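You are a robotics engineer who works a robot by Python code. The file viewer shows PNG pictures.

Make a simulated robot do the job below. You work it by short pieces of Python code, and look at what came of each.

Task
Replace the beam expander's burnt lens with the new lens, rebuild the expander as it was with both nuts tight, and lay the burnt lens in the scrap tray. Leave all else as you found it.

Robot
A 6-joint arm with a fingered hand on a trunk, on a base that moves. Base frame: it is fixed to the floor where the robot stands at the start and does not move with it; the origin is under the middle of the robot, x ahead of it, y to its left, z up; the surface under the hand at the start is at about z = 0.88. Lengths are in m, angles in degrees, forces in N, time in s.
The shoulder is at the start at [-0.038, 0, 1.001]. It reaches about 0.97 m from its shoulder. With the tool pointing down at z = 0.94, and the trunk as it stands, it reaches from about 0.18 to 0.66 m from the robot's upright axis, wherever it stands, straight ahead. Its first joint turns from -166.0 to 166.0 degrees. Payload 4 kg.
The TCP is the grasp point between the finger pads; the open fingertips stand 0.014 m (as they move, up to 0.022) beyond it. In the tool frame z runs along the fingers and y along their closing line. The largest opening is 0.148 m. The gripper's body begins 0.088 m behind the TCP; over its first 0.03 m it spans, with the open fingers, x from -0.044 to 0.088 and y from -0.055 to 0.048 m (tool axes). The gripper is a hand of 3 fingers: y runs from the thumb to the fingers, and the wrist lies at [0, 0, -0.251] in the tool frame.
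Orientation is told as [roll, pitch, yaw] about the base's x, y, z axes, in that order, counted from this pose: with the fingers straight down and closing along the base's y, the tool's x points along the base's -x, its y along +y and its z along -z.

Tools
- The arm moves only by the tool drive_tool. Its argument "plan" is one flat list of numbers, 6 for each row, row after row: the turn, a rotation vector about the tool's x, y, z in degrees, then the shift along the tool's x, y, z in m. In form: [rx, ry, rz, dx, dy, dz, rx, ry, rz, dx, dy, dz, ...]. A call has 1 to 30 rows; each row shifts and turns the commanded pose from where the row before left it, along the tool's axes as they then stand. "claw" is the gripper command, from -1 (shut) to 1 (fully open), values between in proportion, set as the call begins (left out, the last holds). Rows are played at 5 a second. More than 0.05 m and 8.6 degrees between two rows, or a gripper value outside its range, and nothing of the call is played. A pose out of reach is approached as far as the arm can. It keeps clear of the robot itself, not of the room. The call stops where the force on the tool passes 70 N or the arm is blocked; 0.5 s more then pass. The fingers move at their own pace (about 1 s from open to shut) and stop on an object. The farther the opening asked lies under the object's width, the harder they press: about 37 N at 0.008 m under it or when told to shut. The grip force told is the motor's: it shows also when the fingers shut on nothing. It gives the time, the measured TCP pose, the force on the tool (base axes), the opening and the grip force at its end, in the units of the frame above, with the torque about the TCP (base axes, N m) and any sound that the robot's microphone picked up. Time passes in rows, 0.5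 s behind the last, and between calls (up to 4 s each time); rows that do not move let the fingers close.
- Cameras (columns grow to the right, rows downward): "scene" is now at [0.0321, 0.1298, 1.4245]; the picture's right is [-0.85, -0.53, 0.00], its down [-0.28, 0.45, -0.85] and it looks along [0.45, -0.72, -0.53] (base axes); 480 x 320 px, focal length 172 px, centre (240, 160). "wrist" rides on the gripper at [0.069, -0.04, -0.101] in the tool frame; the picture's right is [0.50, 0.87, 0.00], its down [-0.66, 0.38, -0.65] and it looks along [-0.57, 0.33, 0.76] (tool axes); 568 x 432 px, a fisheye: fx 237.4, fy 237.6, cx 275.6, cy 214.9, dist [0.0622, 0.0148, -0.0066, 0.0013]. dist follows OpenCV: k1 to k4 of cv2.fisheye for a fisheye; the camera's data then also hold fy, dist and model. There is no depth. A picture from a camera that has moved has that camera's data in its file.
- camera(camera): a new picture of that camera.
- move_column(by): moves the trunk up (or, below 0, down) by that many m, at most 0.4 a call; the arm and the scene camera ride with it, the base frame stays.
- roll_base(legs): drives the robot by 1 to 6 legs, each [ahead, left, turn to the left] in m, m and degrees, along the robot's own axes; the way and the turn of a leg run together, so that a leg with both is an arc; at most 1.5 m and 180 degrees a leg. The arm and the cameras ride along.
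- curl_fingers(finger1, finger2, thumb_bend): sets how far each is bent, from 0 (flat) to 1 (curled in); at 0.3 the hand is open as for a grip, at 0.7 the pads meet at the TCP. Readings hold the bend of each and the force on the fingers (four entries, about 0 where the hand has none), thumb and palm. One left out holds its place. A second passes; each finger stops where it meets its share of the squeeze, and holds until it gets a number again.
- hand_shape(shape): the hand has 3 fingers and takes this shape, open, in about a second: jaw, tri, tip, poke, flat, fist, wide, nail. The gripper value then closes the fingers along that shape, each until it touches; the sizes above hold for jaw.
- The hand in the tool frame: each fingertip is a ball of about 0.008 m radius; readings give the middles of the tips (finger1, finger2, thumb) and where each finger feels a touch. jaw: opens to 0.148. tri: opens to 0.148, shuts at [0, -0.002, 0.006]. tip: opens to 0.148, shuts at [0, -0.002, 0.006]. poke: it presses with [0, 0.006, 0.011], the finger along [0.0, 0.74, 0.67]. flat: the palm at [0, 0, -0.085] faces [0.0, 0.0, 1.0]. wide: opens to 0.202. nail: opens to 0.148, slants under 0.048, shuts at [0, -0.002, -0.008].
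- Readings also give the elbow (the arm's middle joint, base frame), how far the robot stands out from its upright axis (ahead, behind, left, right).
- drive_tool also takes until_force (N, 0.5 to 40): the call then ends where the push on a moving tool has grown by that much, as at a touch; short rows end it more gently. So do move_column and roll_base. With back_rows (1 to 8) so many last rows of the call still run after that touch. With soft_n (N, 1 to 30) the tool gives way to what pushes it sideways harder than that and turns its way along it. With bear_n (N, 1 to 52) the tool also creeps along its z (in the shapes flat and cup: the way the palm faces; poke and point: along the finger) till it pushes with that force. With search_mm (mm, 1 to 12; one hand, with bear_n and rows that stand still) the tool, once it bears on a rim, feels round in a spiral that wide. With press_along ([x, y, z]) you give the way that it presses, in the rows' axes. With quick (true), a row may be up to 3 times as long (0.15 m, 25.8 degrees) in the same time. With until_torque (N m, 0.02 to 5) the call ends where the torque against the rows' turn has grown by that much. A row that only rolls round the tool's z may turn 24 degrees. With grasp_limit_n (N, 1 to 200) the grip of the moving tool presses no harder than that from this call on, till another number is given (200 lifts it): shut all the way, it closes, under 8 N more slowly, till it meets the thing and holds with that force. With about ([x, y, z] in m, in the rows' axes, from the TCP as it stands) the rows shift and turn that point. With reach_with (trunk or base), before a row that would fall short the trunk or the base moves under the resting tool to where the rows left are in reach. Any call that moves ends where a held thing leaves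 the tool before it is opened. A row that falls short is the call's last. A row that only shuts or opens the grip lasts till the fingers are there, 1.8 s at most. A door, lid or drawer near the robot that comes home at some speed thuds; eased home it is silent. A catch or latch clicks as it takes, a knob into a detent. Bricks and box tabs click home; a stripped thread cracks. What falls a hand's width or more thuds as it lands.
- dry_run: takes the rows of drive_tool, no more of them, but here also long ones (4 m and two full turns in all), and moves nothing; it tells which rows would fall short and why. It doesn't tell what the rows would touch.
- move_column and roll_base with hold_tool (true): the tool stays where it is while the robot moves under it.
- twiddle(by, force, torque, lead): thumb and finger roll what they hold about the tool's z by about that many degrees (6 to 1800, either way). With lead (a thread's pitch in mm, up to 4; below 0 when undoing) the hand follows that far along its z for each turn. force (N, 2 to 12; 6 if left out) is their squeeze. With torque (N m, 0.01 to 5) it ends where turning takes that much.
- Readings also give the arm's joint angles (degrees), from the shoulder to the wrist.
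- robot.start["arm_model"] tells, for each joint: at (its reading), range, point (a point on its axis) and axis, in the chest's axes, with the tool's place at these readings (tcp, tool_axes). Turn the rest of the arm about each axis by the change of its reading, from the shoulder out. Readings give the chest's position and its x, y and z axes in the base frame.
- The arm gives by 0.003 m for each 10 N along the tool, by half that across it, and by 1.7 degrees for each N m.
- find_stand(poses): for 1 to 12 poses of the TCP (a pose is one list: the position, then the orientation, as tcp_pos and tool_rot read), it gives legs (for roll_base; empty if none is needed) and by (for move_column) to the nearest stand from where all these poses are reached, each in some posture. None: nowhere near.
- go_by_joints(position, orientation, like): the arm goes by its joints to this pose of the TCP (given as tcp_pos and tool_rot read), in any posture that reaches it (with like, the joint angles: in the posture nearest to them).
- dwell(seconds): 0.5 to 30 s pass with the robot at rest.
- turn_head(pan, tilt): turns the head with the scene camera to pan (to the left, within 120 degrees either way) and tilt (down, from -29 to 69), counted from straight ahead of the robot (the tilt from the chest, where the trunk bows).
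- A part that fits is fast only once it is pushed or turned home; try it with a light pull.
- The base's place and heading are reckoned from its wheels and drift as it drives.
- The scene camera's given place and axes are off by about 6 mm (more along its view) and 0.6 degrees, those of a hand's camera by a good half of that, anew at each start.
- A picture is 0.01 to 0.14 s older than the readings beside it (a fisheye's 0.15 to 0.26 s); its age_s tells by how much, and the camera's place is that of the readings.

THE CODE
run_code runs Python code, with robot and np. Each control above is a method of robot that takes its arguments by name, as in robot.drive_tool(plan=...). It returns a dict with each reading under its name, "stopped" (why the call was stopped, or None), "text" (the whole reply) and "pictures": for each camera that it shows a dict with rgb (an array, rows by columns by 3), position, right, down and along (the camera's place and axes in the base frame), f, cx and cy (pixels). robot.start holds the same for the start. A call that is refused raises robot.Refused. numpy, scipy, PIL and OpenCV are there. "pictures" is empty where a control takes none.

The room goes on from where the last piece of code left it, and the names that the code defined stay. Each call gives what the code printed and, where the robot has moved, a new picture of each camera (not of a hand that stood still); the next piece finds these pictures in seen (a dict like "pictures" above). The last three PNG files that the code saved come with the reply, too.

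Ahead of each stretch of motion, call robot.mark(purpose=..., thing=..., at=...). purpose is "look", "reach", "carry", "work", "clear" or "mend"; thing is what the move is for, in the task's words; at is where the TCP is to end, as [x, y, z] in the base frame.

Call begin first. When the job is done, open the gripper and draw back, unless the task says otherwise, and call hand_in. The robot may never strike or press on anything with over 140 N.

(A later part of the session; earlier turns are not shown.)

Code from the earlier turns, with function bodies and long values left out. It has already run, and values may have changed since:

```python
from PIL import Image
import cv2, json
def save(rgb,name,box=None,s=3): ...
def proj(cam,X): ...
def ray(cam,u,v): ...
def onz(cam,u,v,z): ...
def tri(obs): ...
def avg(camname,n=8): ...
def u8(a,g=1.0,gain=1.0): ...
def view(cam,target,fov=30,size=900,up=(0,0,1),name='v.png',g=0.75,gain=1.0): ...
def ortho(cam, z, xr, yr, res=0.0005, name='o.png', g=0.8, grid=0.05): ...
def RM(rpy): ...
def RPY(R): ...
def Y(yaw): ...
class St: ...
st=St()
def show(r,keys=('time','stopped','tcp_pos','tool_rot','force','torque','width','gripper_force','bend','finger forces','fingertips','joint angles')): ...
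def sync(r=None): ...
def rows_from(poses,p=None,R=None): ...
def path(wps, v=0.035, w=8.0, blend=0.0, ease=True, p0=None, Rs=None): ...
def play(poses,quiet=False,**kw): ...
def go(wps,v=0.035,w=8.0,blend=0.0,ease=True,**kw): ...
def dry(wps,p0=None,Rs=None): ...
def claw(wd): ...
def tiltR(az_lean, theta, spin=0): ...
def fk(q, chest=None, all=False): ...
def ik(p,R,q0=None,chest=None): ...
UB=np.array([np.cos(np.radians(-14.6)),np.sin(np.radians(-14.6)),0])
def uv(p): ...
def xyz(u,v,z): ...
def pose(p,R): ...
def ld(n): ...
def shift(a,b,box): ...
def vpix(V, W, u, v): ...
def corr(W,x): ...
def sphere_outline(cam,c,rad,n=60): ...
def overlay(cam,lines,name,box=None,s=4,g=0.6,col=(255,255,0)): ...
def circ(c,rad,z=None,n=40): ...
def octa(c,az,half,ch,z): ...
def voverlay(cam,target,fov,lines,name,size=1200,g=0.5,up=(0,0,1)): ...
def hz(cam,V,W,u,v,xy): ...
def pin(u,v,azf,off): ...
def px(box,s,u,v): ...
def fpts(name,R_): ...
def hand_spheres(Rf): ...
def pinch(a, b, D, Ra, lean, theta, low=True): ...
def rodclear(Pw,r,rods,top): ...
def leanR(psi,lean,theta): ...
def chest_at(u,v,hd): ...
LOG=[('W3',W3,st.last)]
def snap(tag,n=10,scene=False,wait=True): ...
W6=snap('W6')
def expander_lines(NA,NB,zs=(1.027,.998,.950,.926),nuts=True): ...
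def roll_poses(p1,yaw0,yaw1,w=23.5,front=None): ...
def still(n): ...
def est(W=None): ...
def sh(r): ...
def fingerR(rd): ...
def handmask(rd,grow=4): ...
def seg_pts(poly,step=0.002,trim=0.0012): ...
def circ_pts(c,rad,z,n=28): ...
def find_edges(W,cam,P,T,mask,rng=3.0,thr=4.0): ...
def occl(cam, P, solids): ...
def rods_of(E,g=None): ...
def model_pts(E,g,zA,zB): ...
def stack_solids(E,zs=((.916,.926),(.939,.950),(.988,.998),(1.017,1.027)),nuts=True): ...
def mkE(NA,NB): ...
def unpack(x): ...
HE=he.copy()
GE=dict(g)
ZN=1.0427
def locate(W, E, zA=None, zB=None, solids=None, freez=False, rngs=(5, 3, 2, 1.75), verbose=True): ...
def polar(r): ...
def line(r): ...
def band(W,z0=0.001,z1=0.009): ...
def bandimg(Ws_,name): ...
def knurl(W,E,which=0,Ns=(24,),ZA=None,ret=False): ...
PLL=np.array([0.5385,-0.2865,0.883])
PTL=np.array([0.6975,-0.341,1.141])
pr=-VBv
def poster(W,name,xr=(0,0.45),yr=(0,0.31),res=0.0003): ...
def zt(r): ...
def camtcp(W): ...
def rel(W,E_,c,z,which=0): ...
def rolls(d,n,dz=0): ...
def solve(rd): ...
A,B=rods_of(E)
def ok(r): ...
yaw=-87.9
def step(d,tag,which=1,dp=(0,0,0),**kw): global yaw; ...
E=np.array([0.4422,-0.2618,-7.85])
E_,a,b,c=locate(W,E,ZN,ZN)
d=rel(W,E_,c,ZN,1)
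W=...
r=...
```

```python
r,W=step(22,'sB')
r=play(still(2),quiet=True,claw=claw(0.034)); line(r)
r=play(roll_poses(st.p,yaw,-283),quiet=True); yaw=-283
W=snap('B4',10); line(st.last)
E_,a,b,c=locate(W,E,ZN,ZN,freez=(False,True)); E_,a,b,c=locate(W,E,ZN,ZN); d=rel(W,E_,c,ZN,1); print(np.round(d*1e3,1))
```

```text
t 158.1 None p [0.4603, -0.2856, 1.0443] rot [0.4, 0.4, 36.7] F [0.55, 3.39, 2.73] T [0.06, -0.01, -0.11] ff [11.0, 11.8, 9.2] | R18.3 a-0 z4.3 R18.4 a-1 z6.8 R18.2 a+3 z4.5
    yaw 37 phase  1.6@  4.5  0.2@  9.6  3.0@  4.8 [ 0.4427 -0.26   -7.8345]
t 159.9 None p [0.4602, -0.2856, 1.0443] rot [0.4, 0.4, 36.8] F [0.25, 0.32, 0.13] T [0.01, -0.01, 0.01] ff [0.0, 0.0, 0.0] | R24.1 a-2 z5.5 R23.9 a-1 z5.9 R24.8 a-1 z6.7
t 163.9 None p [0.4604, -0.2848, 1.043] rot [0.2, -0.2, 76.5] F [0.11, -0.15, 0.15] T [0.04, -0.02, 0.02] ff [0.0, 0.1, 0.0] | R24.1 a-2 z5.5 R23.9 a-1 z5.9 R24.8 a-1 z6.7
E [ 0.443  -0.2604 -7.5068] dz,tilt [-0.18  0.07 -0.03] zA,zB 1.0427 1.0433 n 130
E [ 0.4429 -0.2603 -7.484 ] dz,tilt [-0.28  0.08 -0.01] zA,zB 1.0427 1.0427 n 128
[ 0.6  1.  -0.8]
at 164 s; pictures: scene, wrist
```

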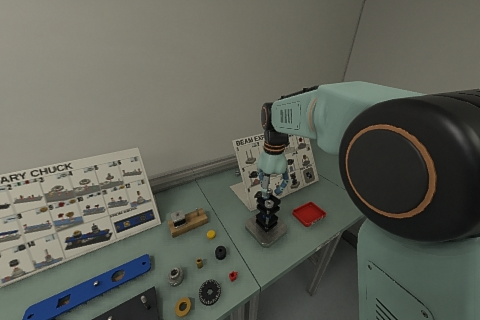

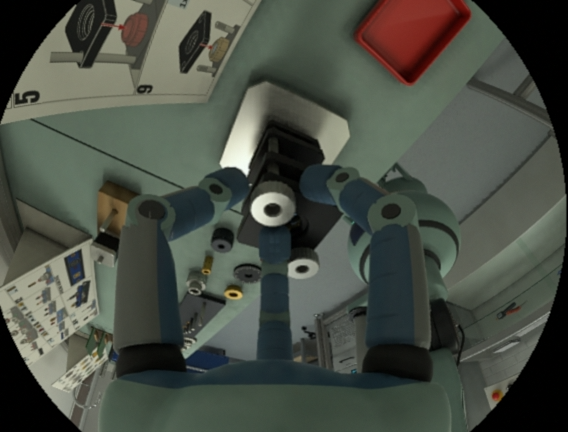

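```python
E=np.array([0.4427,-0.2608,-7.7])
r=play([(st.p+[d[0]*.8,d[1]*.8,0.0012],st.R)]*3,quiet=True,claw=claw(0.016),grasp_limit_n=10); line(r)
def seg(d_,dz=0.0,w=20,gain=1.0,**kw):
    global yaw
    Fm=np.array(st.last.get('mean force',st.last['force'])); dead=lambda x,t: np.sign(x)*np.maximum(np.abs(x)-t,0)
    dp=gain*np.r_[np.clip(dead(Fm[:2],0.8)*0.00018,-.001,.001),np.clip(dead(Fm[2],0.8)*0.0003,-.0012,.0012)]+[0,0,dz]
    r=play(roll_poses(st.p+dp,yaw,yaw+d_,w=w),quiet=True,**kw); yaw=yaw+d_ if not r['stopped'] else yaw+((r['tool_rot'][2]-yaw-d_/2+180)%360-180)+d_/2
    print('yaw %.0f z %.4f'%(yaw,st.p[2]),end=' '); line(r); return r
for d_ in (40,60,70):
    r=seg(d_,d_/360*0.00125,w=14)
    if not ok(r): break
if not ok(r):
    r=play(still(2),quiet=True,claw=claw(0.034)); line(r)
```

```text
t 165.5 None p [0.4599, -0.2851, 1.0449] rot [0.4, -0.2, 76.7] F [-0.06, -0.02, 0.14] T [0.01, -0.01, 0.03] ff [5.6, 5.3, 4.9] | R17.7 a+2 z6.6 R17.6 a+2 z4.7 R19.2 a+1 z4.7
yaw -243 z 1.0519 t 166.6 None p [0.4594, -0.2864, 1.0446] rot [0.4, -0.3, 117.1] F [-2.3, 0.6, -3.4] T [0.02, -0.03, -0.1] ff [8.5, 8.9, 7.9] | R17.4 a+5 z5.1 R18.3 a+8 z5.5 R19.2 a+1 z4.7
yaw -183 z 1.0513 t 168.3 None p [0.459, -0.286, 1.0446] rot [0.1, -0.4, 177.1] F [-2.1, -1.5, -0.6] T [0.0, -0.03, -0.08] ff [9.7, 7.3, 7.5] | R18.9 a-2 z6.2 R17.6 a-2 z5.0 R19.2 a+1 z4.7
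yaw -113 z 1.0516 t 169.8 None p [0.4595, -0.2864, 1.0446] rot [-0.2, -0.2, -113.1] F [0.3, -4.1, 0.4] T [-0.02, -0.01, -0.1] ff [9.8, 8.2, 7.6] | R18.9 a-2 z6.2 R18.1 a-6 z5.1 R17.8 a+0 z4.9
at 170 s; pictures: scene, wrist
```

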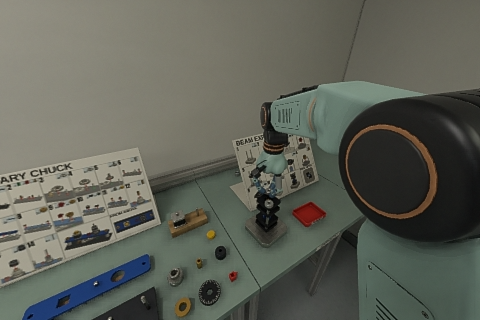

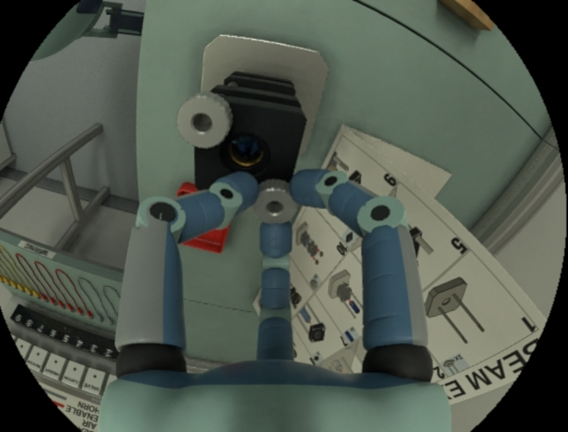

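```python
st.p[2]-=0.007
for d_ in (75,75):
    r=seg(d_,d_/360*0.00125,w=16)
    if not ok(r): break
W=snap('B5',10); line(st.last)
E_,a,b,c=locate(W,E,ZN,ZN+.001,freez=(False,True))
voverlay(c,[B[0],B[1],1.03],50,[circ(rods_of(E_)[0],GE['nr'],a),circ(rods_of(E_)[1],GE['nr'],b)],'a.png',1000,g=.6);
```

```text
yaw -38 z 1.0448 t 171.3 None p [0.4603, -0.2847, 1.0432] rot [0.0, 0.1, -37.8] F [4.3, -0.5, -4.0] T [0.05, -0.03, -0.05] ff [9.0, 8.3, 7.3] | R18.0 a+1 z5.3 R17.8 a-2 z5.0 R17.8 a+0 z4.9
yaw 37 z 1.0441 t 173.0 None p [0.4602, -0.2859, 1.0453] rot [0.3, 0.2, 37.1] F [-1.7, 2.1, -0.4] T [0.03, 0.01, -0.04] ff [10.0, 7.3, 7.1] | R19.9 a-2 z6.6 R17.8 a-2 z5.0 R17.8 a+0 z4.9
t 173.5 None p [0.4602, -0.2859, 1.0453] rot [0.3, 0.2, 37.1] F [-2.17, 2.37, 0.02] T [0.02, 0.01, -0.01] ff [9.9, 7.2, 7.1] | R19.9 a-2 z6.6 R17.8 a-2 z5.0 R17.8 a+0 z4.9
E [ 0.4428 -0.2606 -8.1222] dz,tilt [ 0.18  0.04 -0.01] zA,zB 1.0427 1.0437 n 105
at 173 s; pictures: scene, wrist, a.png
```

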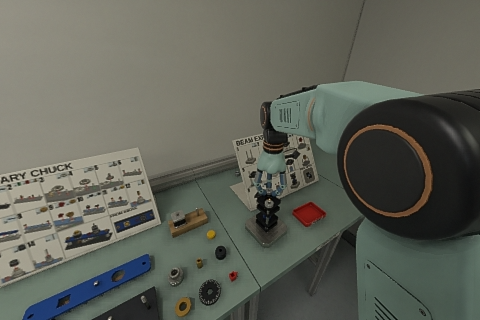

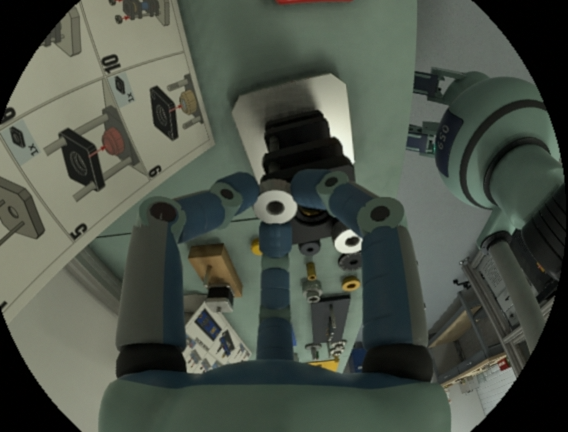

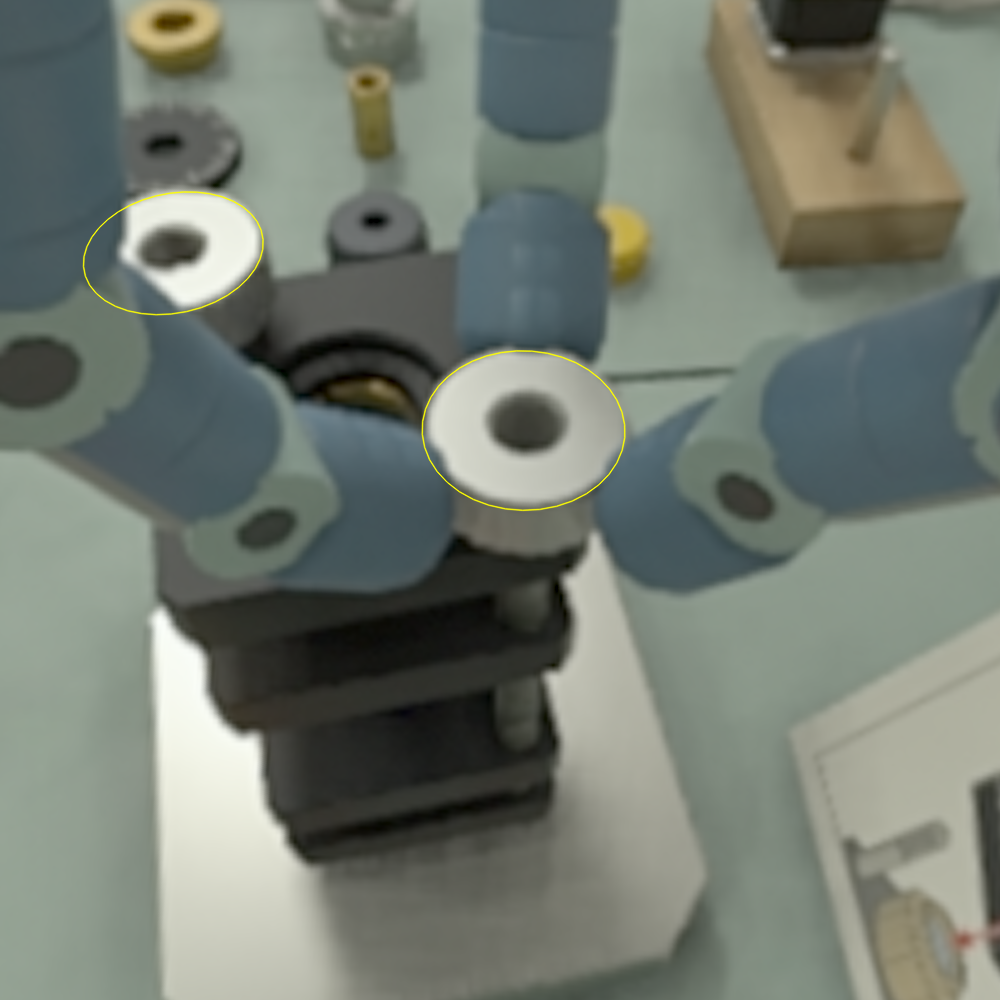

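```python
ZT={0:ZN,1:ZN+.0012}
def rollplan(d,w=23.5):
    n=int(np.ceil(abs(d)/w+1)); wts=np.ones(n); wts[0]=wts[-1]=.5
    return [float(x) for k in wts/wts.sum()*d for x in (0,0,-k,0,0,0)]
def rewind(which,to,free=True):
    global yaw,E
    r=play(still(1),quiet=True,claw=claw(0.033))
    r=play(roll_poses(st.p,yaw,to),quiet=True); yaw=to
    W=snap('rw',8); zs=dict(ZT)
    E_,a,b,c=locate(W,E,zs[0],zs[1],verbose=False); E=0.7*E+0.3*E_
    E2,a2,b2,c2=locate(W,E_,zs[0],zs[1],freez=(which==0,which==1),verbose=False)
    d=rel(W,E_,c,ZT[which],which); print('rewound: E',np.round(E_,4),'z assumed %.4f seen %.4f'%(ZT[which],(a2,b2)[which]),'d',np.round(d*1e3,1),'tcp',st.last['tcp_pos'],'ff',max(st.last['finger forces']))
    return d
def take(d,lim=8,up=0.0012):
    dp=np.clip(np.r_[d[0]*.7,d[1]*.7,(d[2]+up)*.7],-.003,.003)
    r=play([(st.p+dp,st.R)]*3,quiet=True,claw=claw(0.016),grasp_limit_n=lim); line(r); return r
def stroke(d,**kw):
    global yaw
    r=robot.drive_tool(plan=rollplan(d),**kw); st.last=r
    yaw=yaw+d if not r['stopped'] else yaw+((r['tool_rot'][2]-yaw-d/2+180)%360-180)+d/2
    st.p=np.array(r['tcp_pos']); st.R=Y(yaw); line(r); return r
d=rewind(1,-283); take(d)
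z0=st.last['tcp_pos'][2]
r=stroke(320,bear_n=2,press_along=[0,0,-1]); ZT[1]+=0.0011; print(r['text'].split('\n')[-1],r['tcp_pos'][2]-z0)
```

```text
rewound: E [ 0.4413 -0.2592 -7.6102] z assumed 1.0439 seen 1.0440 d [-0.4  1.  -0.9] tcp [0.4592, -0.2856, 1.045] ff 0.1
t 180.5 None p [0.4595, -0.2851, 1.0448] rot [0.3, -0.2, 77.0] F [-1.23, -0.7, -0.09] T [-0.03, 0.02, 0.03] ff [5.5, 4.1, 3.7] | R19.1 a-2 z6.6 R18.3 a-1 z5.7 R18.6 a+2 z5.8
t 184.0 None p [0.4607, -0.2849, 1.0465] rot [0.0, 0.4, 37.1] F [0.4, 0.8, -2.3] T [0.0, 0.03, 0.0] ff [6.8, 5.6, 5.7] | R19.1 a-2 z6.6 R17.2 a+0 z6.2 R18.6 a+2 z5.8
head pan, tilt: [-30.0, 30.1] 0.0017000000000000348
at 184 s; pictures: scene, wrist
```

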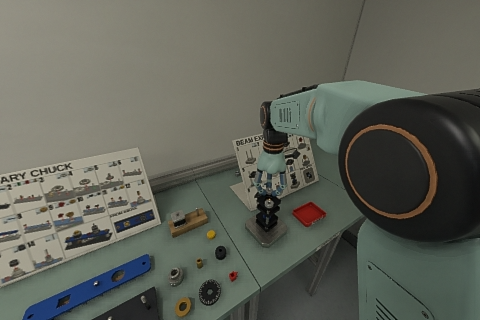

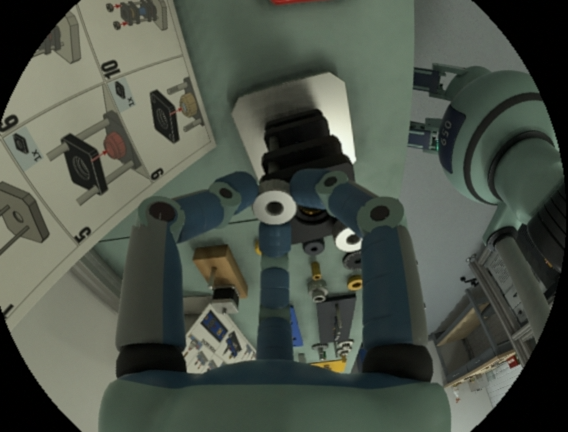

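```python
def unscrew(which,n,lo=-283,span=322):
    for i in range(n):
        d=rewind(which,lo); r=take(d)
        if not ok(r): return 'bad'
        z0=r['tcp_pos'][2]
        r=stroke(span,bear_n=2,press_along=[0,0,-1]); ZT[which]+=0.0011; dz=r['tcp_pos'][2]-z0; print('   rise %.1f'%(dz*1e3))
        if dz>0.004 or r['force'][2]>-0.9: return 'off?'
        if not ok(r): return 'bad'
    return 'on'
print(unscrew(1,3))
W=snap('B6',10); line(st.last)
E_,a,b,c=locate(W,E,ZT[0],ZT[1],freez=(False,True))
voverlay(c,[B[0],B[1],1.03],50,[circ(rods_of(E_)[0],GE['nr'],a),circ(rods_of(E_)[1],GE['nr'],b)],'a.png',1000,g=.6);
```

```text
rewound: E [ 0.4421 -0.2598 -7.5429] z assumed 1.0450 seen 1.0452 d [-0.8  0.8 -2.4] tcp [0.4592, -0.2861, 1.0481] ff 0.1
t 190.2 None p [0.459, -0.2839, 1.0449] rot [0.2, -0.2, 76.8] F [-0.03, -0.43, 0.14] T [-0.02, 0.06, 0.01] ff [6.8, 5.7, 6.1] | R17.9 a-2 z5.9 R17.9 a-0 z4.9 R18.7 a+0 z5.0
t 193.6 None p [0.4591, -0.2845, 1.0467] rot [0.1, 0.0, 39.1] F [-0.2, 0.3, -1.7] T [0.02, -0.02, 0.01] ff [6.7, 5.8, 5.9] | R17.9 a-2 z5.9 R17.9 a+4 z6.5 R19.9 a-1 z4.8
   rise 1.8
rewound: E [ 0.4415 -0.2587 -7.61  ] z assumed 1.0461 seen 1.0466 d [ 0.4 -0.5 -3.4] tcp [0.4596, -0.2849, 1.0498] ff 0.1
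t 199.7 None p [0.4603, -0.2843, 1.0473] rot [0.2, 0.0, 76.8] F [-0.17, -1.07, 0.54] T [0.01, -0.02, 0.03] ff [5.1, 3.0, 4.6] | R19.9 a+2 z6.4 R17.9 a+1 z4.9 R18.0 a+3 z5.6
t 203.2 None p [0.4593, -0.2842, 1.0476] rot [0.5, 0.3, 38.9] F [1.0, -1.4, -2.0] T [-0.07, -0.04, 0.0] ff [6.6, 5.3, 7.3] | R19.3 a-1 z5.8 R17.4 a-2 z5.1 R18.0 a+3 z5.6
   rise 0.3
rewound: E [ 0.442  -0.2589 -7.8281] z assumed 1.0472 seen 1.0472 d [-0.6 -0.4 -2.4] tcp [0.4609, -0.2843, 1.0495] ff 0.1
t 209.2 None p [0.4601, -0.2844, 1.0481] rot [0.0, -0.1, 77.1] F [0.63, 0.12, 0.18] T [-0.01, -0.02, 0.01] ff [4.8, 3.6, 5.2] | R19.9 a+1 z6.2 R17.7 a-0 z4.9 R18.5 a-2 z6.4
t 212.9 None p [0.4594, -0.2847, 1.0571] rot [0.1, 0.2, 38.9] F [0.7, 0.2, 0.2] T [-0.01, 0.0, 0.01] ff [4.9, 4.1, 5.9] | R19.4 a-3 z6.0 R17.7 a-0 z4.9 R18.5 a-2 z6.4
   rise 9.0
off?
t 213.4 None p [0.4594, -0.2849, 1.0568] rot [0.1, 0.2, 38.8] F [-0.18, 0.06, -0.28] T [0.0, 0.01, 0.0] ff [4.8, 4.1, 5.6] | R19.4 a-3 z6.0 R17.7 a-0 z4.9 R18.5 a-2 z6.4
E [ 0.442  -0.2598 -7.8692] dz,tilt [0.3  0.03 0.  ] zA,zB 1.0427 1.0489 n 92
at 213 s; pictures: scene, wrist, a.png
```

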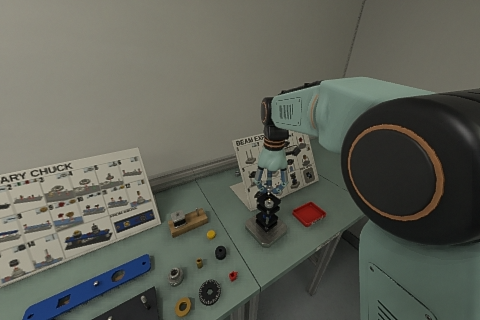

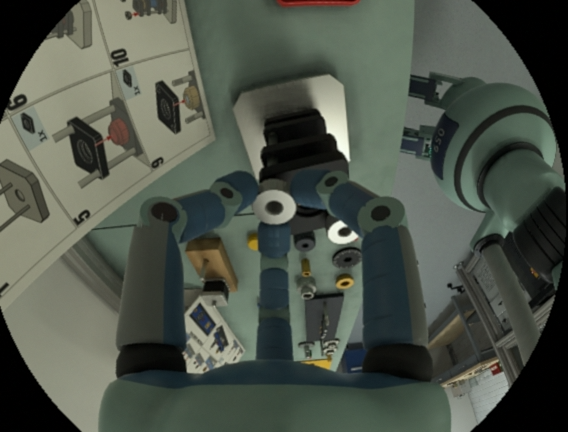

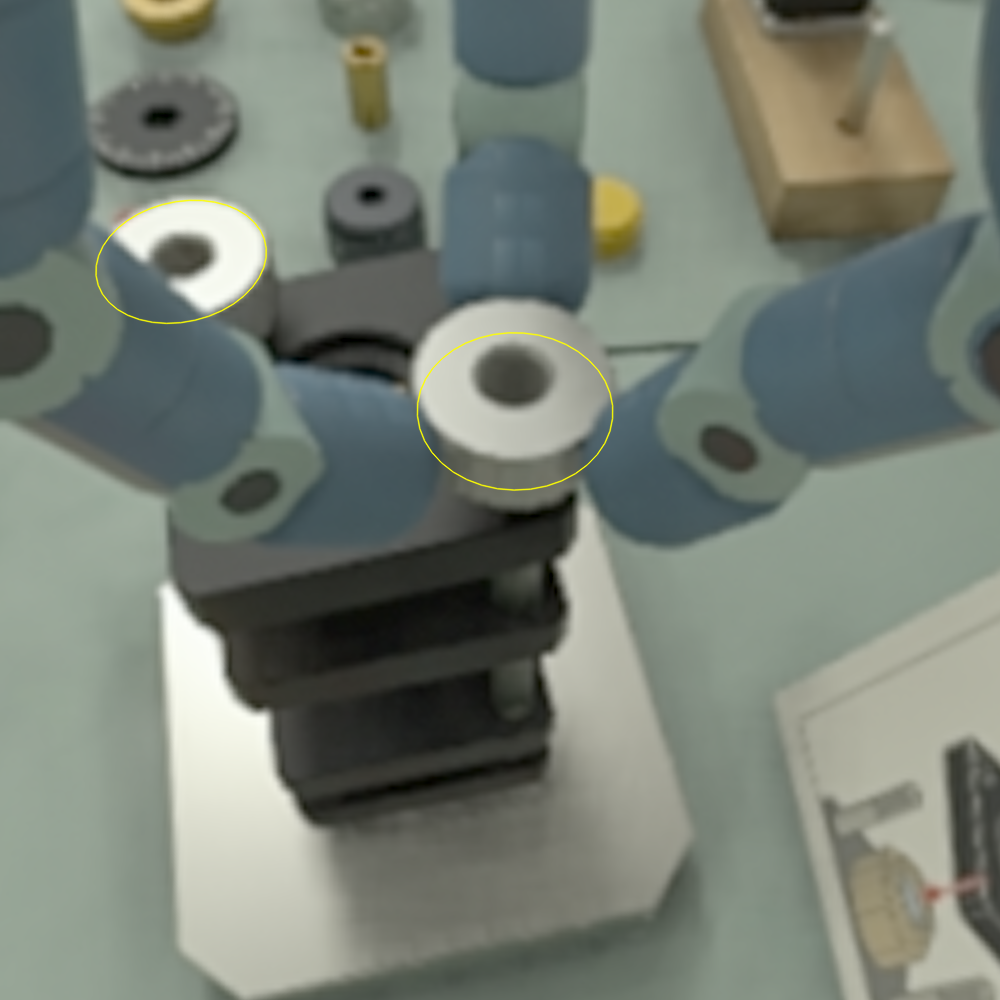

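```python
ZTAB=0.883
E=np.array([0.4420,-0.2598,-7.75])
def box_d(P,c,az,h):
    a=np.radians(az); Q=P-np.asarray(c); Q=np.c_[Q[:,0]*np.cos(a)+Q[:,1]*np.sin(a),-Q[:,0]*np.sin(a)+Q[:,1]*np.cos(a),Q[:,2]]
    q=np.abs(Q)-np.asarray(h); return np.linalg.norm(np.maximum(q,0),axis=1)+np.minimum(q.max(1),0)
def cyl_d(P,c,rad,z0,z1):
    q=np.c_[np.hypot(P[:,0]-c[0],P[:,1]-c[1])-rad,np.abs(P[:,2]-(z0+z1)/2)-(z1-z0)/2]; return np.linalg.norm(np.maximum(q,0),axis=1)+np.minimum(q.max(1),0)
def poster_d(P):
    upv=PTL-PLL; upv=upv-pr*(upv@pr); L_=np.linalg.norm(upv); upv=upv/L_; n=np.cross(pr,upv); Q=P-PLL
    q=np.abs(np.c_[Q@pr-.22,Q@upv-L_/2,Q@n])-[.22,L_/2,.004]; return np.linalg.norm(np.maximum(q,0),axis=1)+np.minimum(q.max(1),0)
tray_c=[onz(corr(W6,HE),u,v,0.903) for u,v in((58,47),(146,52),(143,122),(63,114))]; print([uv(p) for p in tray_c]); TRAY=np.mean(tray_c,0)
OBS={'table':lambda P:np.where(P@UB>0.351,P[:,2]-ZTAB,np.hypot(0.351-P@UB,np.maximum(P[:,2]-ZTAB,0))),'poster':poster_d,
 'tray':lambda P:box_d(P,[TRAY[0],TRAY[1],.893],-14.6,[.045,.056,.011]),
 'base':lambda P:box_d(P,[E[0],E[1],.894],E[2],[.06,.06,.011]),
 'rodA':lambda P:cyl_d(P,rods_of(E)[0],.004,.9,1.037),'rodB':lambda P:cyl_d(P,rods_of(E)[1],.004,.9,1.037),
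 'stack':lambda P:box_d(P,[E[0],E[1],.97],E[2],[.028,.028,.058]),'nutA':lambda P:cyl_d(P,rods_of(E)[0],.0125,1.027,1.0445),
 'rail':lambda P:np.hypot(np.maximum(.915-P@UB,0),np.maximum(P[:,2]-.955,0)),'wall':lambda P:.955-P@UB,
 'motor':lambda P:box_d(P,xyz(.675,.085,.91),-14.6,[.035,.068,.035])}
def clear(poses,Rf,skip=(),extra=None,top=3):
    P0,r0,tg=hand_spheres(Rf)
    if extra is not None: P0=np.r_[P0,extra[0]]; r0=np.r_[r0,extra[1]]; tg=np.r_[tg,['held']*len(extra[1])]
    best={}
    for i,(p,R) in enumerate(poses):
        P=P0@R.T+p
        for k,fn in OBS.items():
            if k in skip: continue
            d=fn(P)-r0; j=d.argmin()
            if k not in best or d[j]<best[k][0]: best[k]=(d[j],i,tg[j])
    print('clearance:',[(k,round(float(v[0])*1e3,1),v[1],str(v[2])) for k,v in sorted(best.items(),key=lambda x:x[1][0])[:top]])
def R3(x): return {'f1':x,'f2':x,'th':x}
PARK={'nutB':xyz(.541,-.375,0),'nutA':xyz(.541,-.300,0)}
sync(); st.R=Y(39)
q=PARK['nutB']
ps=path([(st.p+[0,0,.022],Y(32)),([q[0],q[1],1.04],Y(-50)),([q[0],q[1],.92],Y(-75))],v=.035,blend=0.9)
clear(ps,R3(.019),skip=('stack',),top=5); clear([(np.array([q[0],q[1],.901]),Y(-75))],R3(.026)); print(len(ps))
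```

```text
[array([ 0.419, -0.38 ,  0.903]), array([ 0.422, -0.266,  0.903]), array([ 0.498, -0.268,  0.903]), array([ 0.5  , -0.384,  0.903])]
clearance: [('tray', 14.2, 15, 'th'), ('rodB', 20.8, 0, 'f2'), ('table', 23.0, 15, 'f1'), ('poster', 35.0, 15, 'f2'), ('nutA', 36.4, 0, 'f1')]
clearance: [('table', 4.0, 0, 'f1'), ('tray', 4.8, 0, 'th'), ('poster', 20.2, 0, 'f2')]
16
at 213 s; pictures: none, as the robot has not moved
```

```python
robot.mark(purpose='carry',thing='second nut of the beam expander',at=[float(q[0]),float(q[1]),0.901])
r=play(ps,quiet=True); line(r)
Wp=snap('pB',8); line(st.last); print(est(Wp),st.p)
if ok(st.last):
    r=play([(st.p-[0,0,0.003*k],st.R) for k in range(1,10)],quiet=True,until_force=1.5); line(r)
    W=snap('pB2',8); line(st.last); save(u8(W['rgb'],.6),'a.png',(150,110,410,310),5)
```

```text
t 217.1 None p [0.4291, -0.4956, 0.9191] rot [0.0, 0.0, -75.4] F [0.4, 0.4, 1.0] T [-0.03, 0.02, 0.01] ff [5.1, 3.6, 6.0] | R19.4 a-3 z6.0 R18.4 a-0 z6.1 R17.7 a-2 z6.2
t 217.6 None p [0.429, -0.4961, 0.9186] rot [-0.1, 0.3, -75.2] F [0.09, 0.04, -0.22] T [0.03, 0.0, 0.03] ff [5.1, 3.6, 6.0] | R19.4 a-3 z6.0 R18.4 a-0 z6.1 R19.2 a+1 z6.0
[ 0.42871074 -0.4965459   0.91883342] [ 0.42900465 -0.49926046  0.92      ]
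t 220.0 stopped in row 9: the force on the tool changed by as much as was asked; the commanded pose now lies on the row's line, as far along as the tool got p [0.4261, -0.4971, 0.8963] rot [-0.1, 0.3, -75.2] F [0.2, 0.0, 1.2] T [-0.01, -0.01, -0.01] ff [6.0, 5.0, 6.8] | R18.7 a+3 z5.5 R18.4 a-0 z6.1 R17.6 a-1 z5.5
t 220.5 None p [0.4261, -0.4971, 0.8961] rot [-0.1, 0.3, -75.2] F [0.27, -0.17, 0.53] T [0.0, 0.01, 0.01] ff [5.1, 4.0, 5.7] | R18.9 a+2 z4.6 R18.7 a-0 z5.3 R19.2 a+0 z4.6
at 220 s; pictures: scene, wrist, a.png
```

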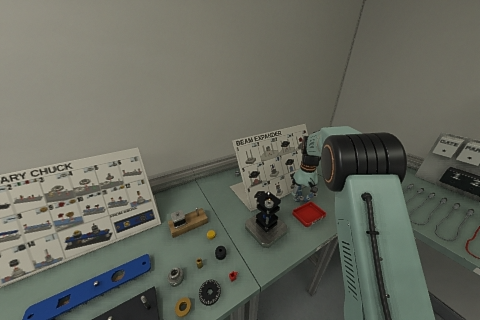

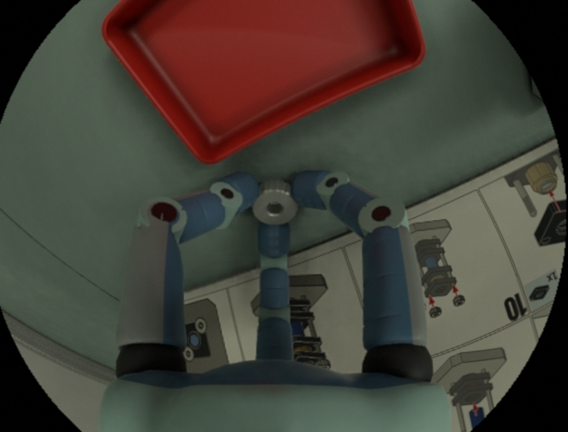

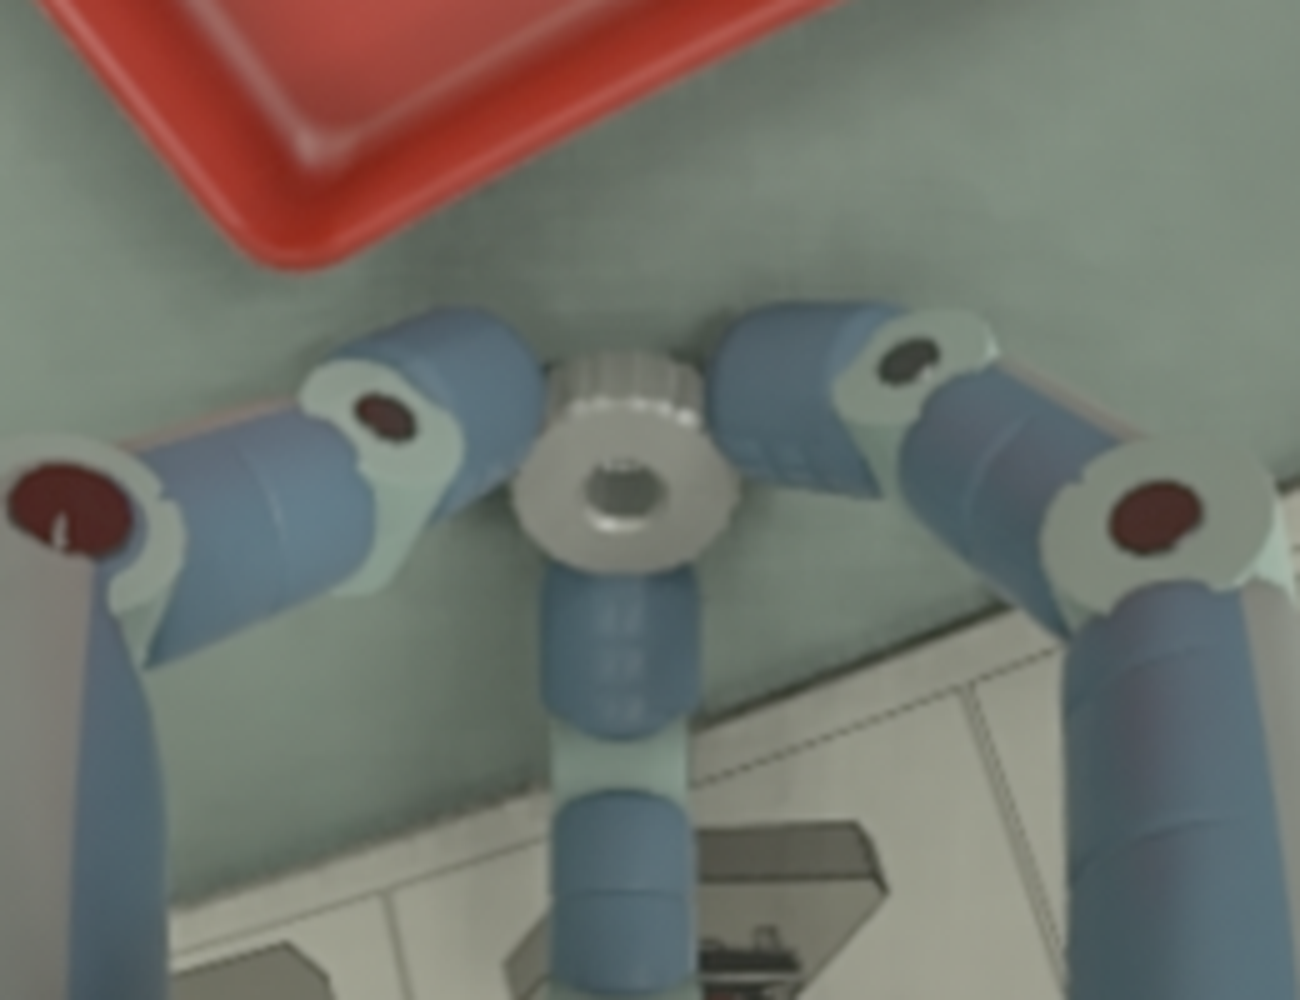

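```python
PK={'nutB':(est(W),Y(-75))}; print(PK['nutB'][0],st.last.get('touch'))
robot.mark(purpose='clear',thing='second nut of the beam expander',at=[float(st.p[0]),float(st.p[1]),0.93])
r=play(still(2),quiet=True,claw=claw(0.035)); line(r)
st.p=np.array(r['tcp_pos']); st.R=Y(-75.2)
r=go([(st.p+[0,0,0.035],Y(-80))],v=.015,quiet=True); Wq=snap('leftB',8); line(st.last)
A,B=rods_of(E)
ps=path([(st.p+[-0.005,0.02,.13],Y(-125)),([A[0],A[1],1.085],Y(-215)),([A[0],A[1],1.059],Y(-240))],v=.035,blend=1.0)
clear(ps,R3(.026),top=4); print(len(ps))
robot.mark(purpose='reach',thing='first nut of the beam expander',at=[float(A[0]),float(A[1]),1.044])
r=play(ps,quiet=True); yaw=-240
W=snap('A0',10); line(st.last); print(est(W),st.p)
E_,a,b,c=locate(W,E,ZN,None); d=rel(W,E_,c,ZN,0); print(np.round(d*1e3,1))
voverlay(c,[E[0],E[1],1.03],60,[circ(rods_of(E_)[0],GE['nr'],a),circ(rods_of(E_)[1],.004,1.027),circ(rods_of(E_)[1],.004,1.036),octa(E_,E_[2],.028,.002,1.027)],'a.png',1200,g=.5)
save(u8(Wq['rgb'],.6),'b.png',(150,110,410,310),4)
```

```text
[ 0.42660498 -0.49704826  0.89660287] [[0.0126, 0.006, 0.0051], [-0.0111, 0.0057, 0.0043], [0.0014, -0.0136, 0.0053]]
t 221.6 None p [0.4261, -0.4972, 0.896] rot [-0.1, 0.3, -75.2] F [-0.1, 0.23, 0.09] T [0.02, 0.01, -0.01] ff [0.1, 0.0, 0.1] | R24.6 a+2 z5.5 R25.4 a+3 z5.9 R24.6 a-2 z6.7
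t 223.3 None p [0.4258, -0.498, 0.932] rot [-0.1, 0.0, -79.9] F [0.07, 0.47, 0.0] T [0.01, -0.01, 0.01] ff [0.1, 0.0, 0.0] | R25.7 a+1 z6.2 R25.4 a+3 z5.9 R24.6 a-2 z6.7
clearance: [('nutA', 8.0, 20, 'f2'), ('stack', 17.0, 20, 'f1'), ('rodA', 19.2, 20, 'f2'), ('tray', 25.4, 0, 'th')]
21
t 228.3 None p [0.4262, -0.2387, 1.0601] rot [0.2, 0.0, 119.8] F [0.12, 0.06, -0.35] T [-0.04, -0.03, -0.02] ff [0.1, 0.0, 0.0] | R25.7 a+1 z6.2 R25.4 a+3 z5.9 R24.6 a-2 z6.7
[ 0.42542575 -0.23817995  1.06031605] [ 0.4241638 -0.2363442  1.059    ]
E [ 0.4407 -0.2599 -7.4873] dz,tilt [-0.84  0.09  0.01] zA,zB 1.0427 None n 93
[ -1.9   1.1 -17. ]
at 228 s; pictures: scene, wrist, a.png, b.png
```

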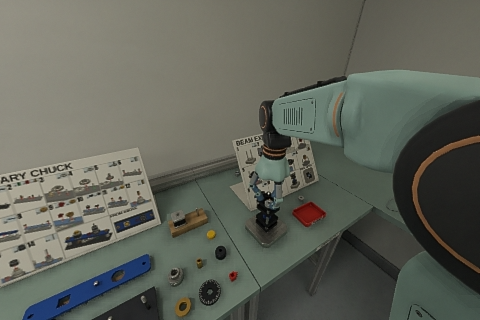

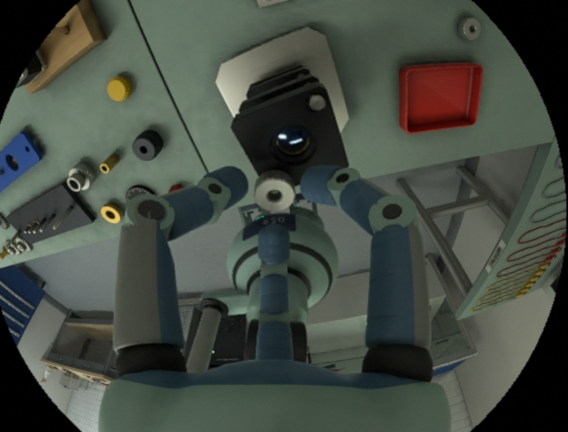

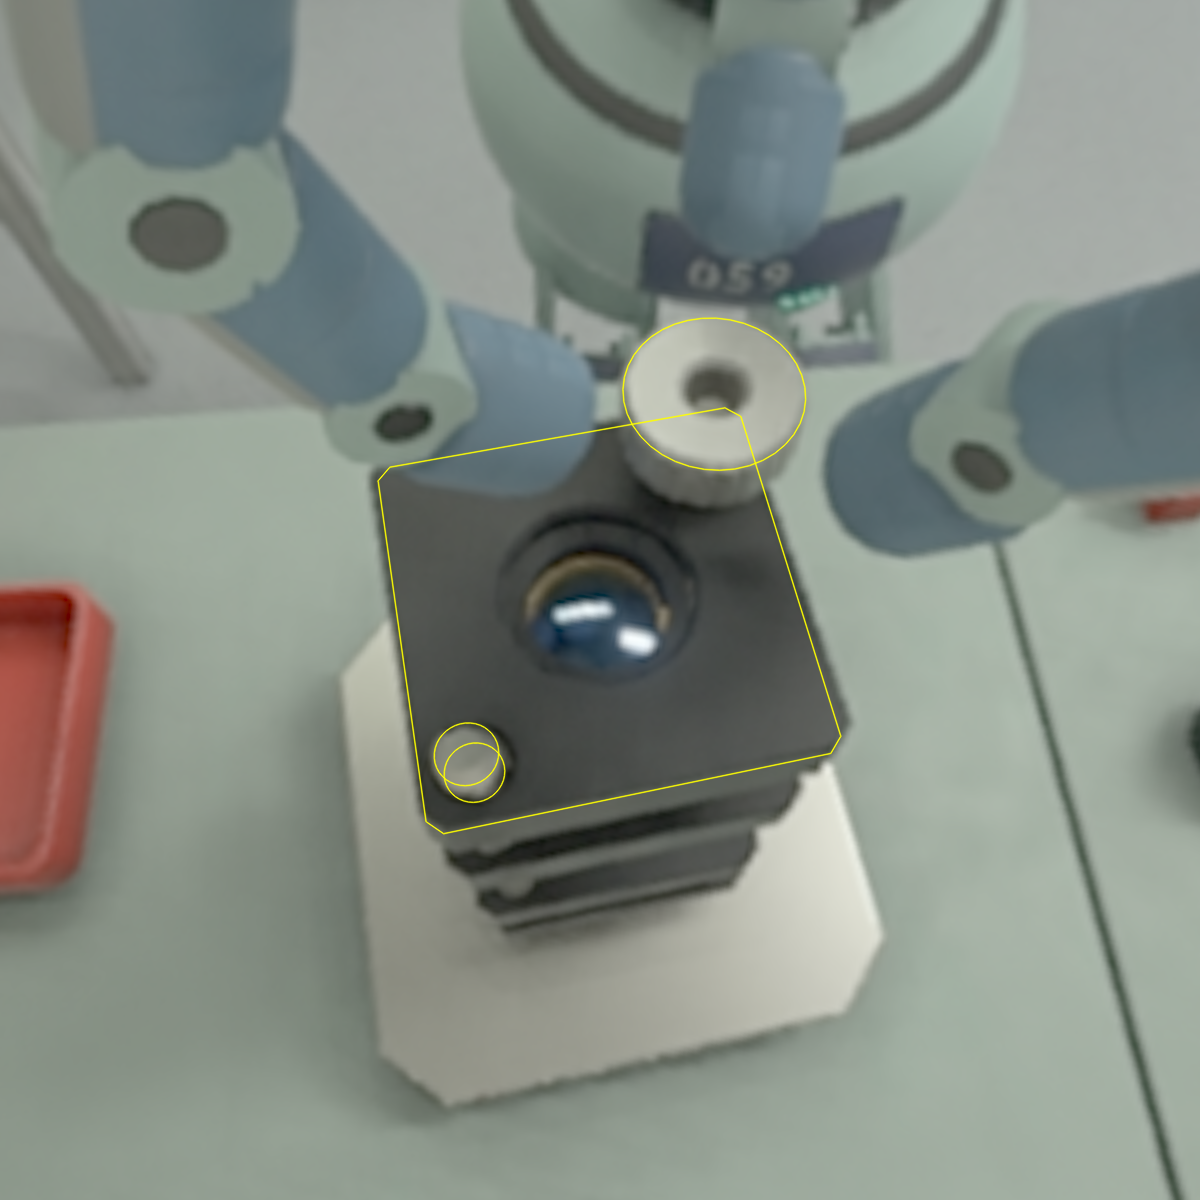

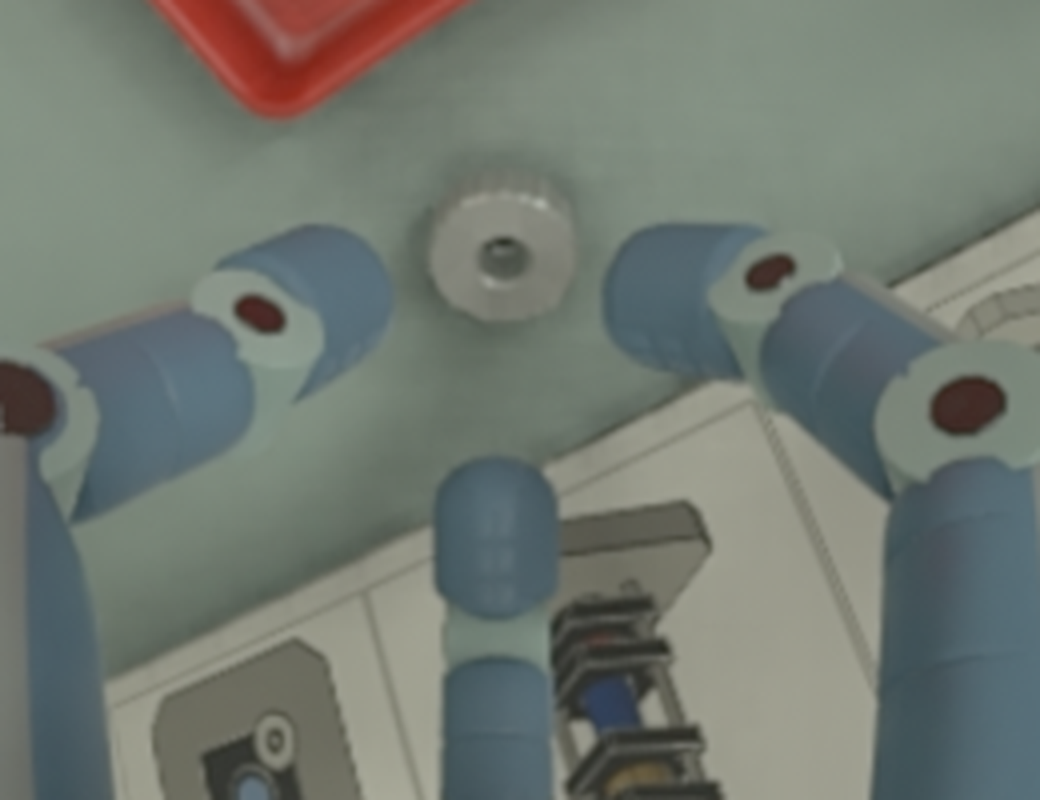

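```python
import inspect
W=snap('A0',10,wait=False)
E_,a,b,c=locate(W,E,ZN,None)
d=rel(W,E_,c,ZN,0); print(np.round(d*1e3,1), st.p, st.last['tcp_pos'], camtcp(W))
Image.fromarray(cv2.resize(u8(W['rgb'],0.6),None,fx=2,fy=2,interpolation=cv2.INTER_CUBIC)).save('a.png')
for l in LOG[-40:]: print(l[0], l[2]['time'], l[2]['tcp_pos'], l[2]['tool_rot'], l[2]['torque'], [l[2]['finger forces'][i] for i in (0,1,4)])
```

```text
E [ 0.4407 -0.2599 -7.4874] dz,tilt [-0.84  0.09  0.01] zA,zB 1.0427 None n 93
[ -1.9   1.1 -17. ] [ 0.4241638 -0.2363442  1.059    ] [0.4262, -0.2387, 1.0601] [ 0.42465149 -0.2376599   1.0605321 ]
Wl 113.9 [0.4221, -0.2402, 1.0418] [-0.3, -0.1, -47.0] [0.02, -0.04, 0.02] [0.0, 2.2, 0.0]
Wm 117.2 [0.4593, -0.2847, 1.0593] [-0.5, 0.0, -125.0] [0.0, -0.02, 0.0] [0.0, 0.0, 0.0]
B0 119.9 [0.454, -0.2862, 1.043] [0.3, 0.1, -125.0] [-0.02, -0.02, 0.01] [8.4, 6.0, 6.9]
sB 121.0 [0.4569, -0.2859, 1.0434] [0.2, 0.1, -117.3] [0.01, -0.02, -0.09] [10.6, 8.8, 10.0]
sB 121.9 [0.4569, -0.2855, 1.0435] [0.2, -0.1, -109.4] [0.03, 0.0, -0.18] [9.5, 11.1, 10.0]
sB 122.8 [0.4567, -0.2861, 1.0436] [0.2, 0.0, -103.5] [0.02, 0.01, -0.27] [11.8, 11.2, 10.9]
sB 123.9 [0.4544, -0.2872, 1.0428] [0.2, 0.1, -99.8] [0.01, 0.04, -0.3] [20.5, 17.8, 15.7]
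sB 125.3 [0.4541, -0.2876, 1.0427] [0.2, 0.0, -96.8] [0.0, 0.01, -0.42] [30.2, 25.0, 23.2]
sB 125.8 [0.4539, -0.2877, 1.0427] [0.2, 0.1, -95.1] [0.01, -0.03, -0.45] [31.5, 26.4, 22.4]
sB 126.3 [0.4539, -0.2875, 1.043] [0.2, 0.1, -92.8] [0.01, -0.01, -0.49] [33.1, 27.4, 22.5]
sB 128.0 [0.454, -0.2879, 1.043] [0.2, 0.3, -90.8] [0.01, -0.03, -0.43] [39.3, 29.4, 28.2]
sB 129.2 [0.4556, -0.2854, 1.0511] [0.6, -0.1, -87.9] [0.07, -0.03, 0.02] [1.4, 5.7, 9.1]
B1 131.6 [0.4572, -0.2839, 1.0518] [0.6, -0.1, -87.9] [0.0, -0.02, 0.0] [0.0, 0.0, 0.0]
B2 134.4 [0.4592, -0.2862, 1.0423] [0.0, 0.1, -88.3] [0.05, -0.03, 0.0] [6.8, 5.4, 3.4]
sB 135.1 [0.458, -0.2847, 1.0421] [0.1, 0.1, -81.4] [0.0, -0.02, -0.09] [5.3, 6.3, 3.3]
sB 135.9 [0.4576, -0.286, 1.0405] [-0.4, 0.5, -74.4] [-0.01, -0.01, -0.08] [5.6, 5.2, 3.8]
sB 137.9 [0.4581, -0.2855, 1.0416] [-0.5, 0.4, -68.4] [0.0, -0.02, -0.16] [8.0, 11.1, 7.0]
sB 139.2 [0.4584, -0.2852, 1.0418] [0.1, 0.0, -62.6] [0.0, -0.01, -0.25] [8.4, 11.6, 7.9]
sB 140.4 [0.4585, -0.2869, 1.042] [0.1, 0.4, -57.7] [-0.03, -0.05, -0.29] [10.2, 11.6, 7.7]
sB 142.4 [0.4571, -0.2875, 1.0426] [0.1, 0.0, -53.4] [-0.05, -0.04, -0.1] [15.6, 15.1, 12.4]
B3 144.9 [0.457, -0.288, 1.0425] [0.2, 0.0, -53.4] [0.0, -0.01, 0.02] [0.5, 0.0, 0.0]
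sB 148.5 [0.4584, -0.2841, 1.044] [0.0, 0.4, -33.3] [-0.04, -0.02, -0.15] [2.5, 7.7, 5.3]
sB 150.4 [0.4584, -0.285, 1.0445] [0.0, 0.2, -13.3] [-0.05, -0.02, -0.18] [4.7, 9.1, 6.2]
sB 152.3 [0.4589, -0.2854, 1.0447] [-0.1, 0.4, -6.7] [0.0, -0.01, -0.18] [9.7, 11.1, 9.7]
sB 153.6 [0.4588, -0.2853, 1.0447] [0.2, 0.1, 0.8] [0.01, 0.02, -0.07] [8.8, 10.3, 10.3]
sB 154.7 [0.4588, -0.2855, 1.0447] [0.2, 0.3, 7.4] [-0.01, 0.0, -0.16] [9.3, 12.3, 10.5]
sB 156.0 [0.4599, -0.2865, 1.0439] [0.3, 0.3, 14.5] [0.04, -0.01, -0.12] [11.6, 10.5, 9.3]
sB 158.1 [0.4603, -0.2856, 1.0443] [0.4, 0.4, 36.7] [0.06, -0.01, -0.11] [11.0, 11.8, 9.2]
B4 163.9 [0.4604, -0.2848, 1.043] [0.2, -0.2, 76.5] [0.04, -0.02, 0.02] [0.0, 0.1, 0.0]
B5 173.5 [0.4602, -0.2859, 1.0453] [0.3, 0.2, 37.1] [0.02, 0.01, -0.01] [9.9, 7.2, 7.1]
rw 179.1 [0.4592, -0.2856, 1.045] [0.3, -0.2, 76.9] [0.02, -0.01, 0.02] [0.0, 0.1, 0.0]
rw 189.2 [0.4592, -0.2861, 1.0481] [0.2, -0.2, 76.8] [0.0, -0.02, -0.01] [0.1, 0.0, 0.1]
rw 198.7 [0.4596, -0.2849, 1.0498] [0.2, -0.1, 76.8] [-0.02, 0.0, 0.04] [0.1, 0.1, 0.0]
rw 208.1 [0.4609, -0.2843, 1.0495] [0.0, -0.2, 77.1] [-0.01, 0.02, 0.02] [0.1, 0.1, 0.1]
B6 213.4 [0.4594, -0.2849, 1.0568] [0.1, 0.2, 38.8] [0.0, 0.01, 0.0] [4.8, 4.1, 5.6]
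pB 217.6 [0.429, -0.4961, 0.9186] [-0.1, 0.3, -75.2] [0.03, 0.0, 0.03] [5.1, 3.6, 6.0]
pB2 220.5 [0.4261, -0.4971, 0.8961] [-0.1, 0.3, -75.2] [0.0, 0.01, 0.01] [5.1, 4.0, 5.7]
leftB 223.3 [0.4258, -0.498, 0.932] [-0.1, 0.0, -79.9] [0.01, -0.01, 0.01] [0.1, 0.0, 0.0]
A0 228.3 [0.4262, -0.2387, 1.0601] [0.2, 0.0, 119.8] [-0.04, -0.03, -0.02] [0.1, 0.0, 0.0]
A0 228.3 [0.4262, -0.2387, 1.0601] [0.2, 0.0, 119.8] [-0.04, -0.03, -0.02] [0.1, 0.0, 0.0]
at 228 s; pictures: a.png
```

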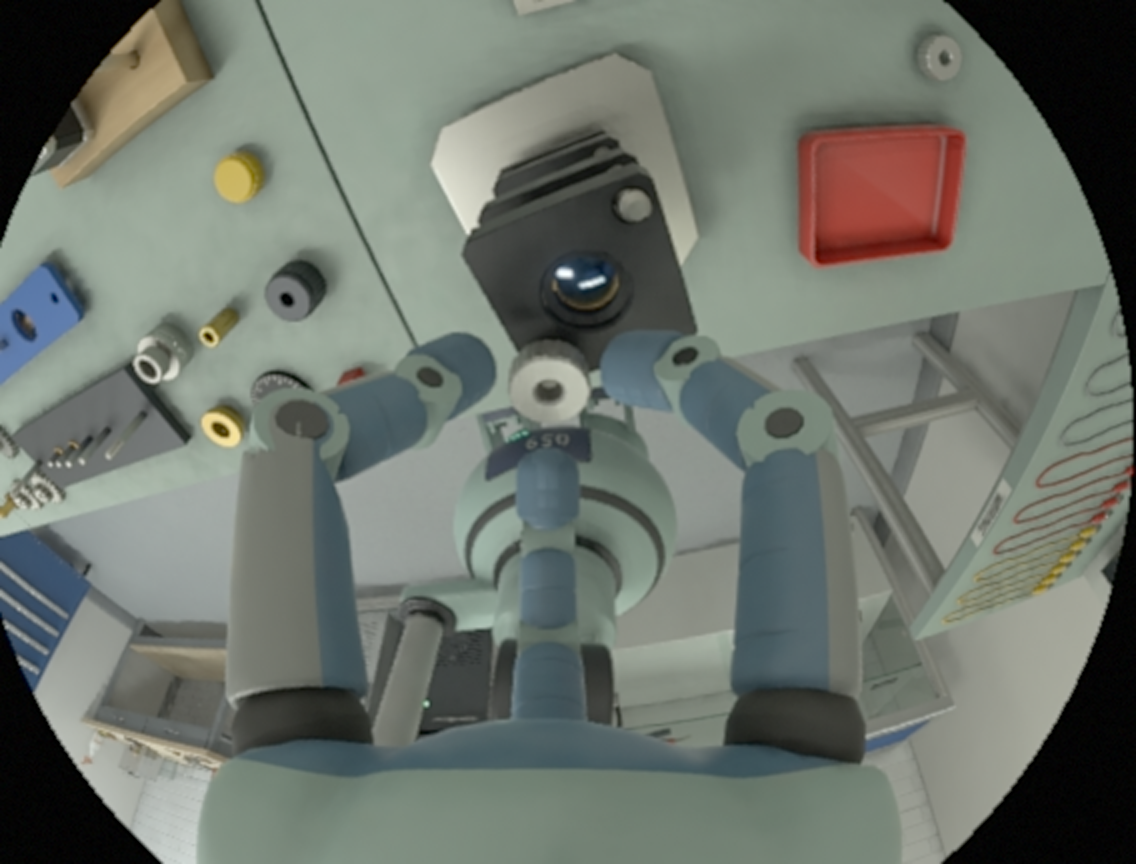

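```python
robot.mark(purpose='reach',thing='near nut of the beam expander',at=[0.4228,-0.2356,1.0435])
p=st.p+np.array([-0.0015,0.0009,-0.0155])
r=go([(p,Y(yaw))],v=0.006,quiet=True); line(r)
W=snap('A1',10)
E_,a,b,c=locate(W,E,ZN,None)
d=rel(W,E_,c,ZN,0); print(np.round(d*1e3,1), st.p, st.last['tcp_pos'], camtcp(W)); line(st.last)
```

```text
t 229.4 None p [0.4246, -0.2382, 1.0441] rot [0.2, 0.0, 119.8] F [0.4, 0.5, 0.1] T [0.03, -0.04, -0.01] ff [0.1, 0.0, 0.1] | R25.7 a+1 z6.2 R25.4 a+3 z5.9 R24.6 a-2 z6.7
E [ 0.4421 -0.2597 -7.7694] dz,tilt [ 0.26  0.1  -0.02] zA,zB 1.0427 None n 89
[-0.3 -0.8 -0.5] [ 0.4226638 -0.2354442  1.0435   ] [0.4245, -0.2383, 1.0442] [ 0.42461015 -0.23543508  1.04295485]
t 229.9 None p [0.4245, -0.2383, 1.0442] rot [0.2, 0.0, 119.8] F [-0.01, -0.18, 0.12] T [-0.01, -0.02, 0.02] ff [0.0, 0.0, 0.0] | R25.7 a+1 z6.2 R25.4 a+3 z5.9 R24.6 a-2 z6.7
at 230 s; pictures: scene, wrist
```

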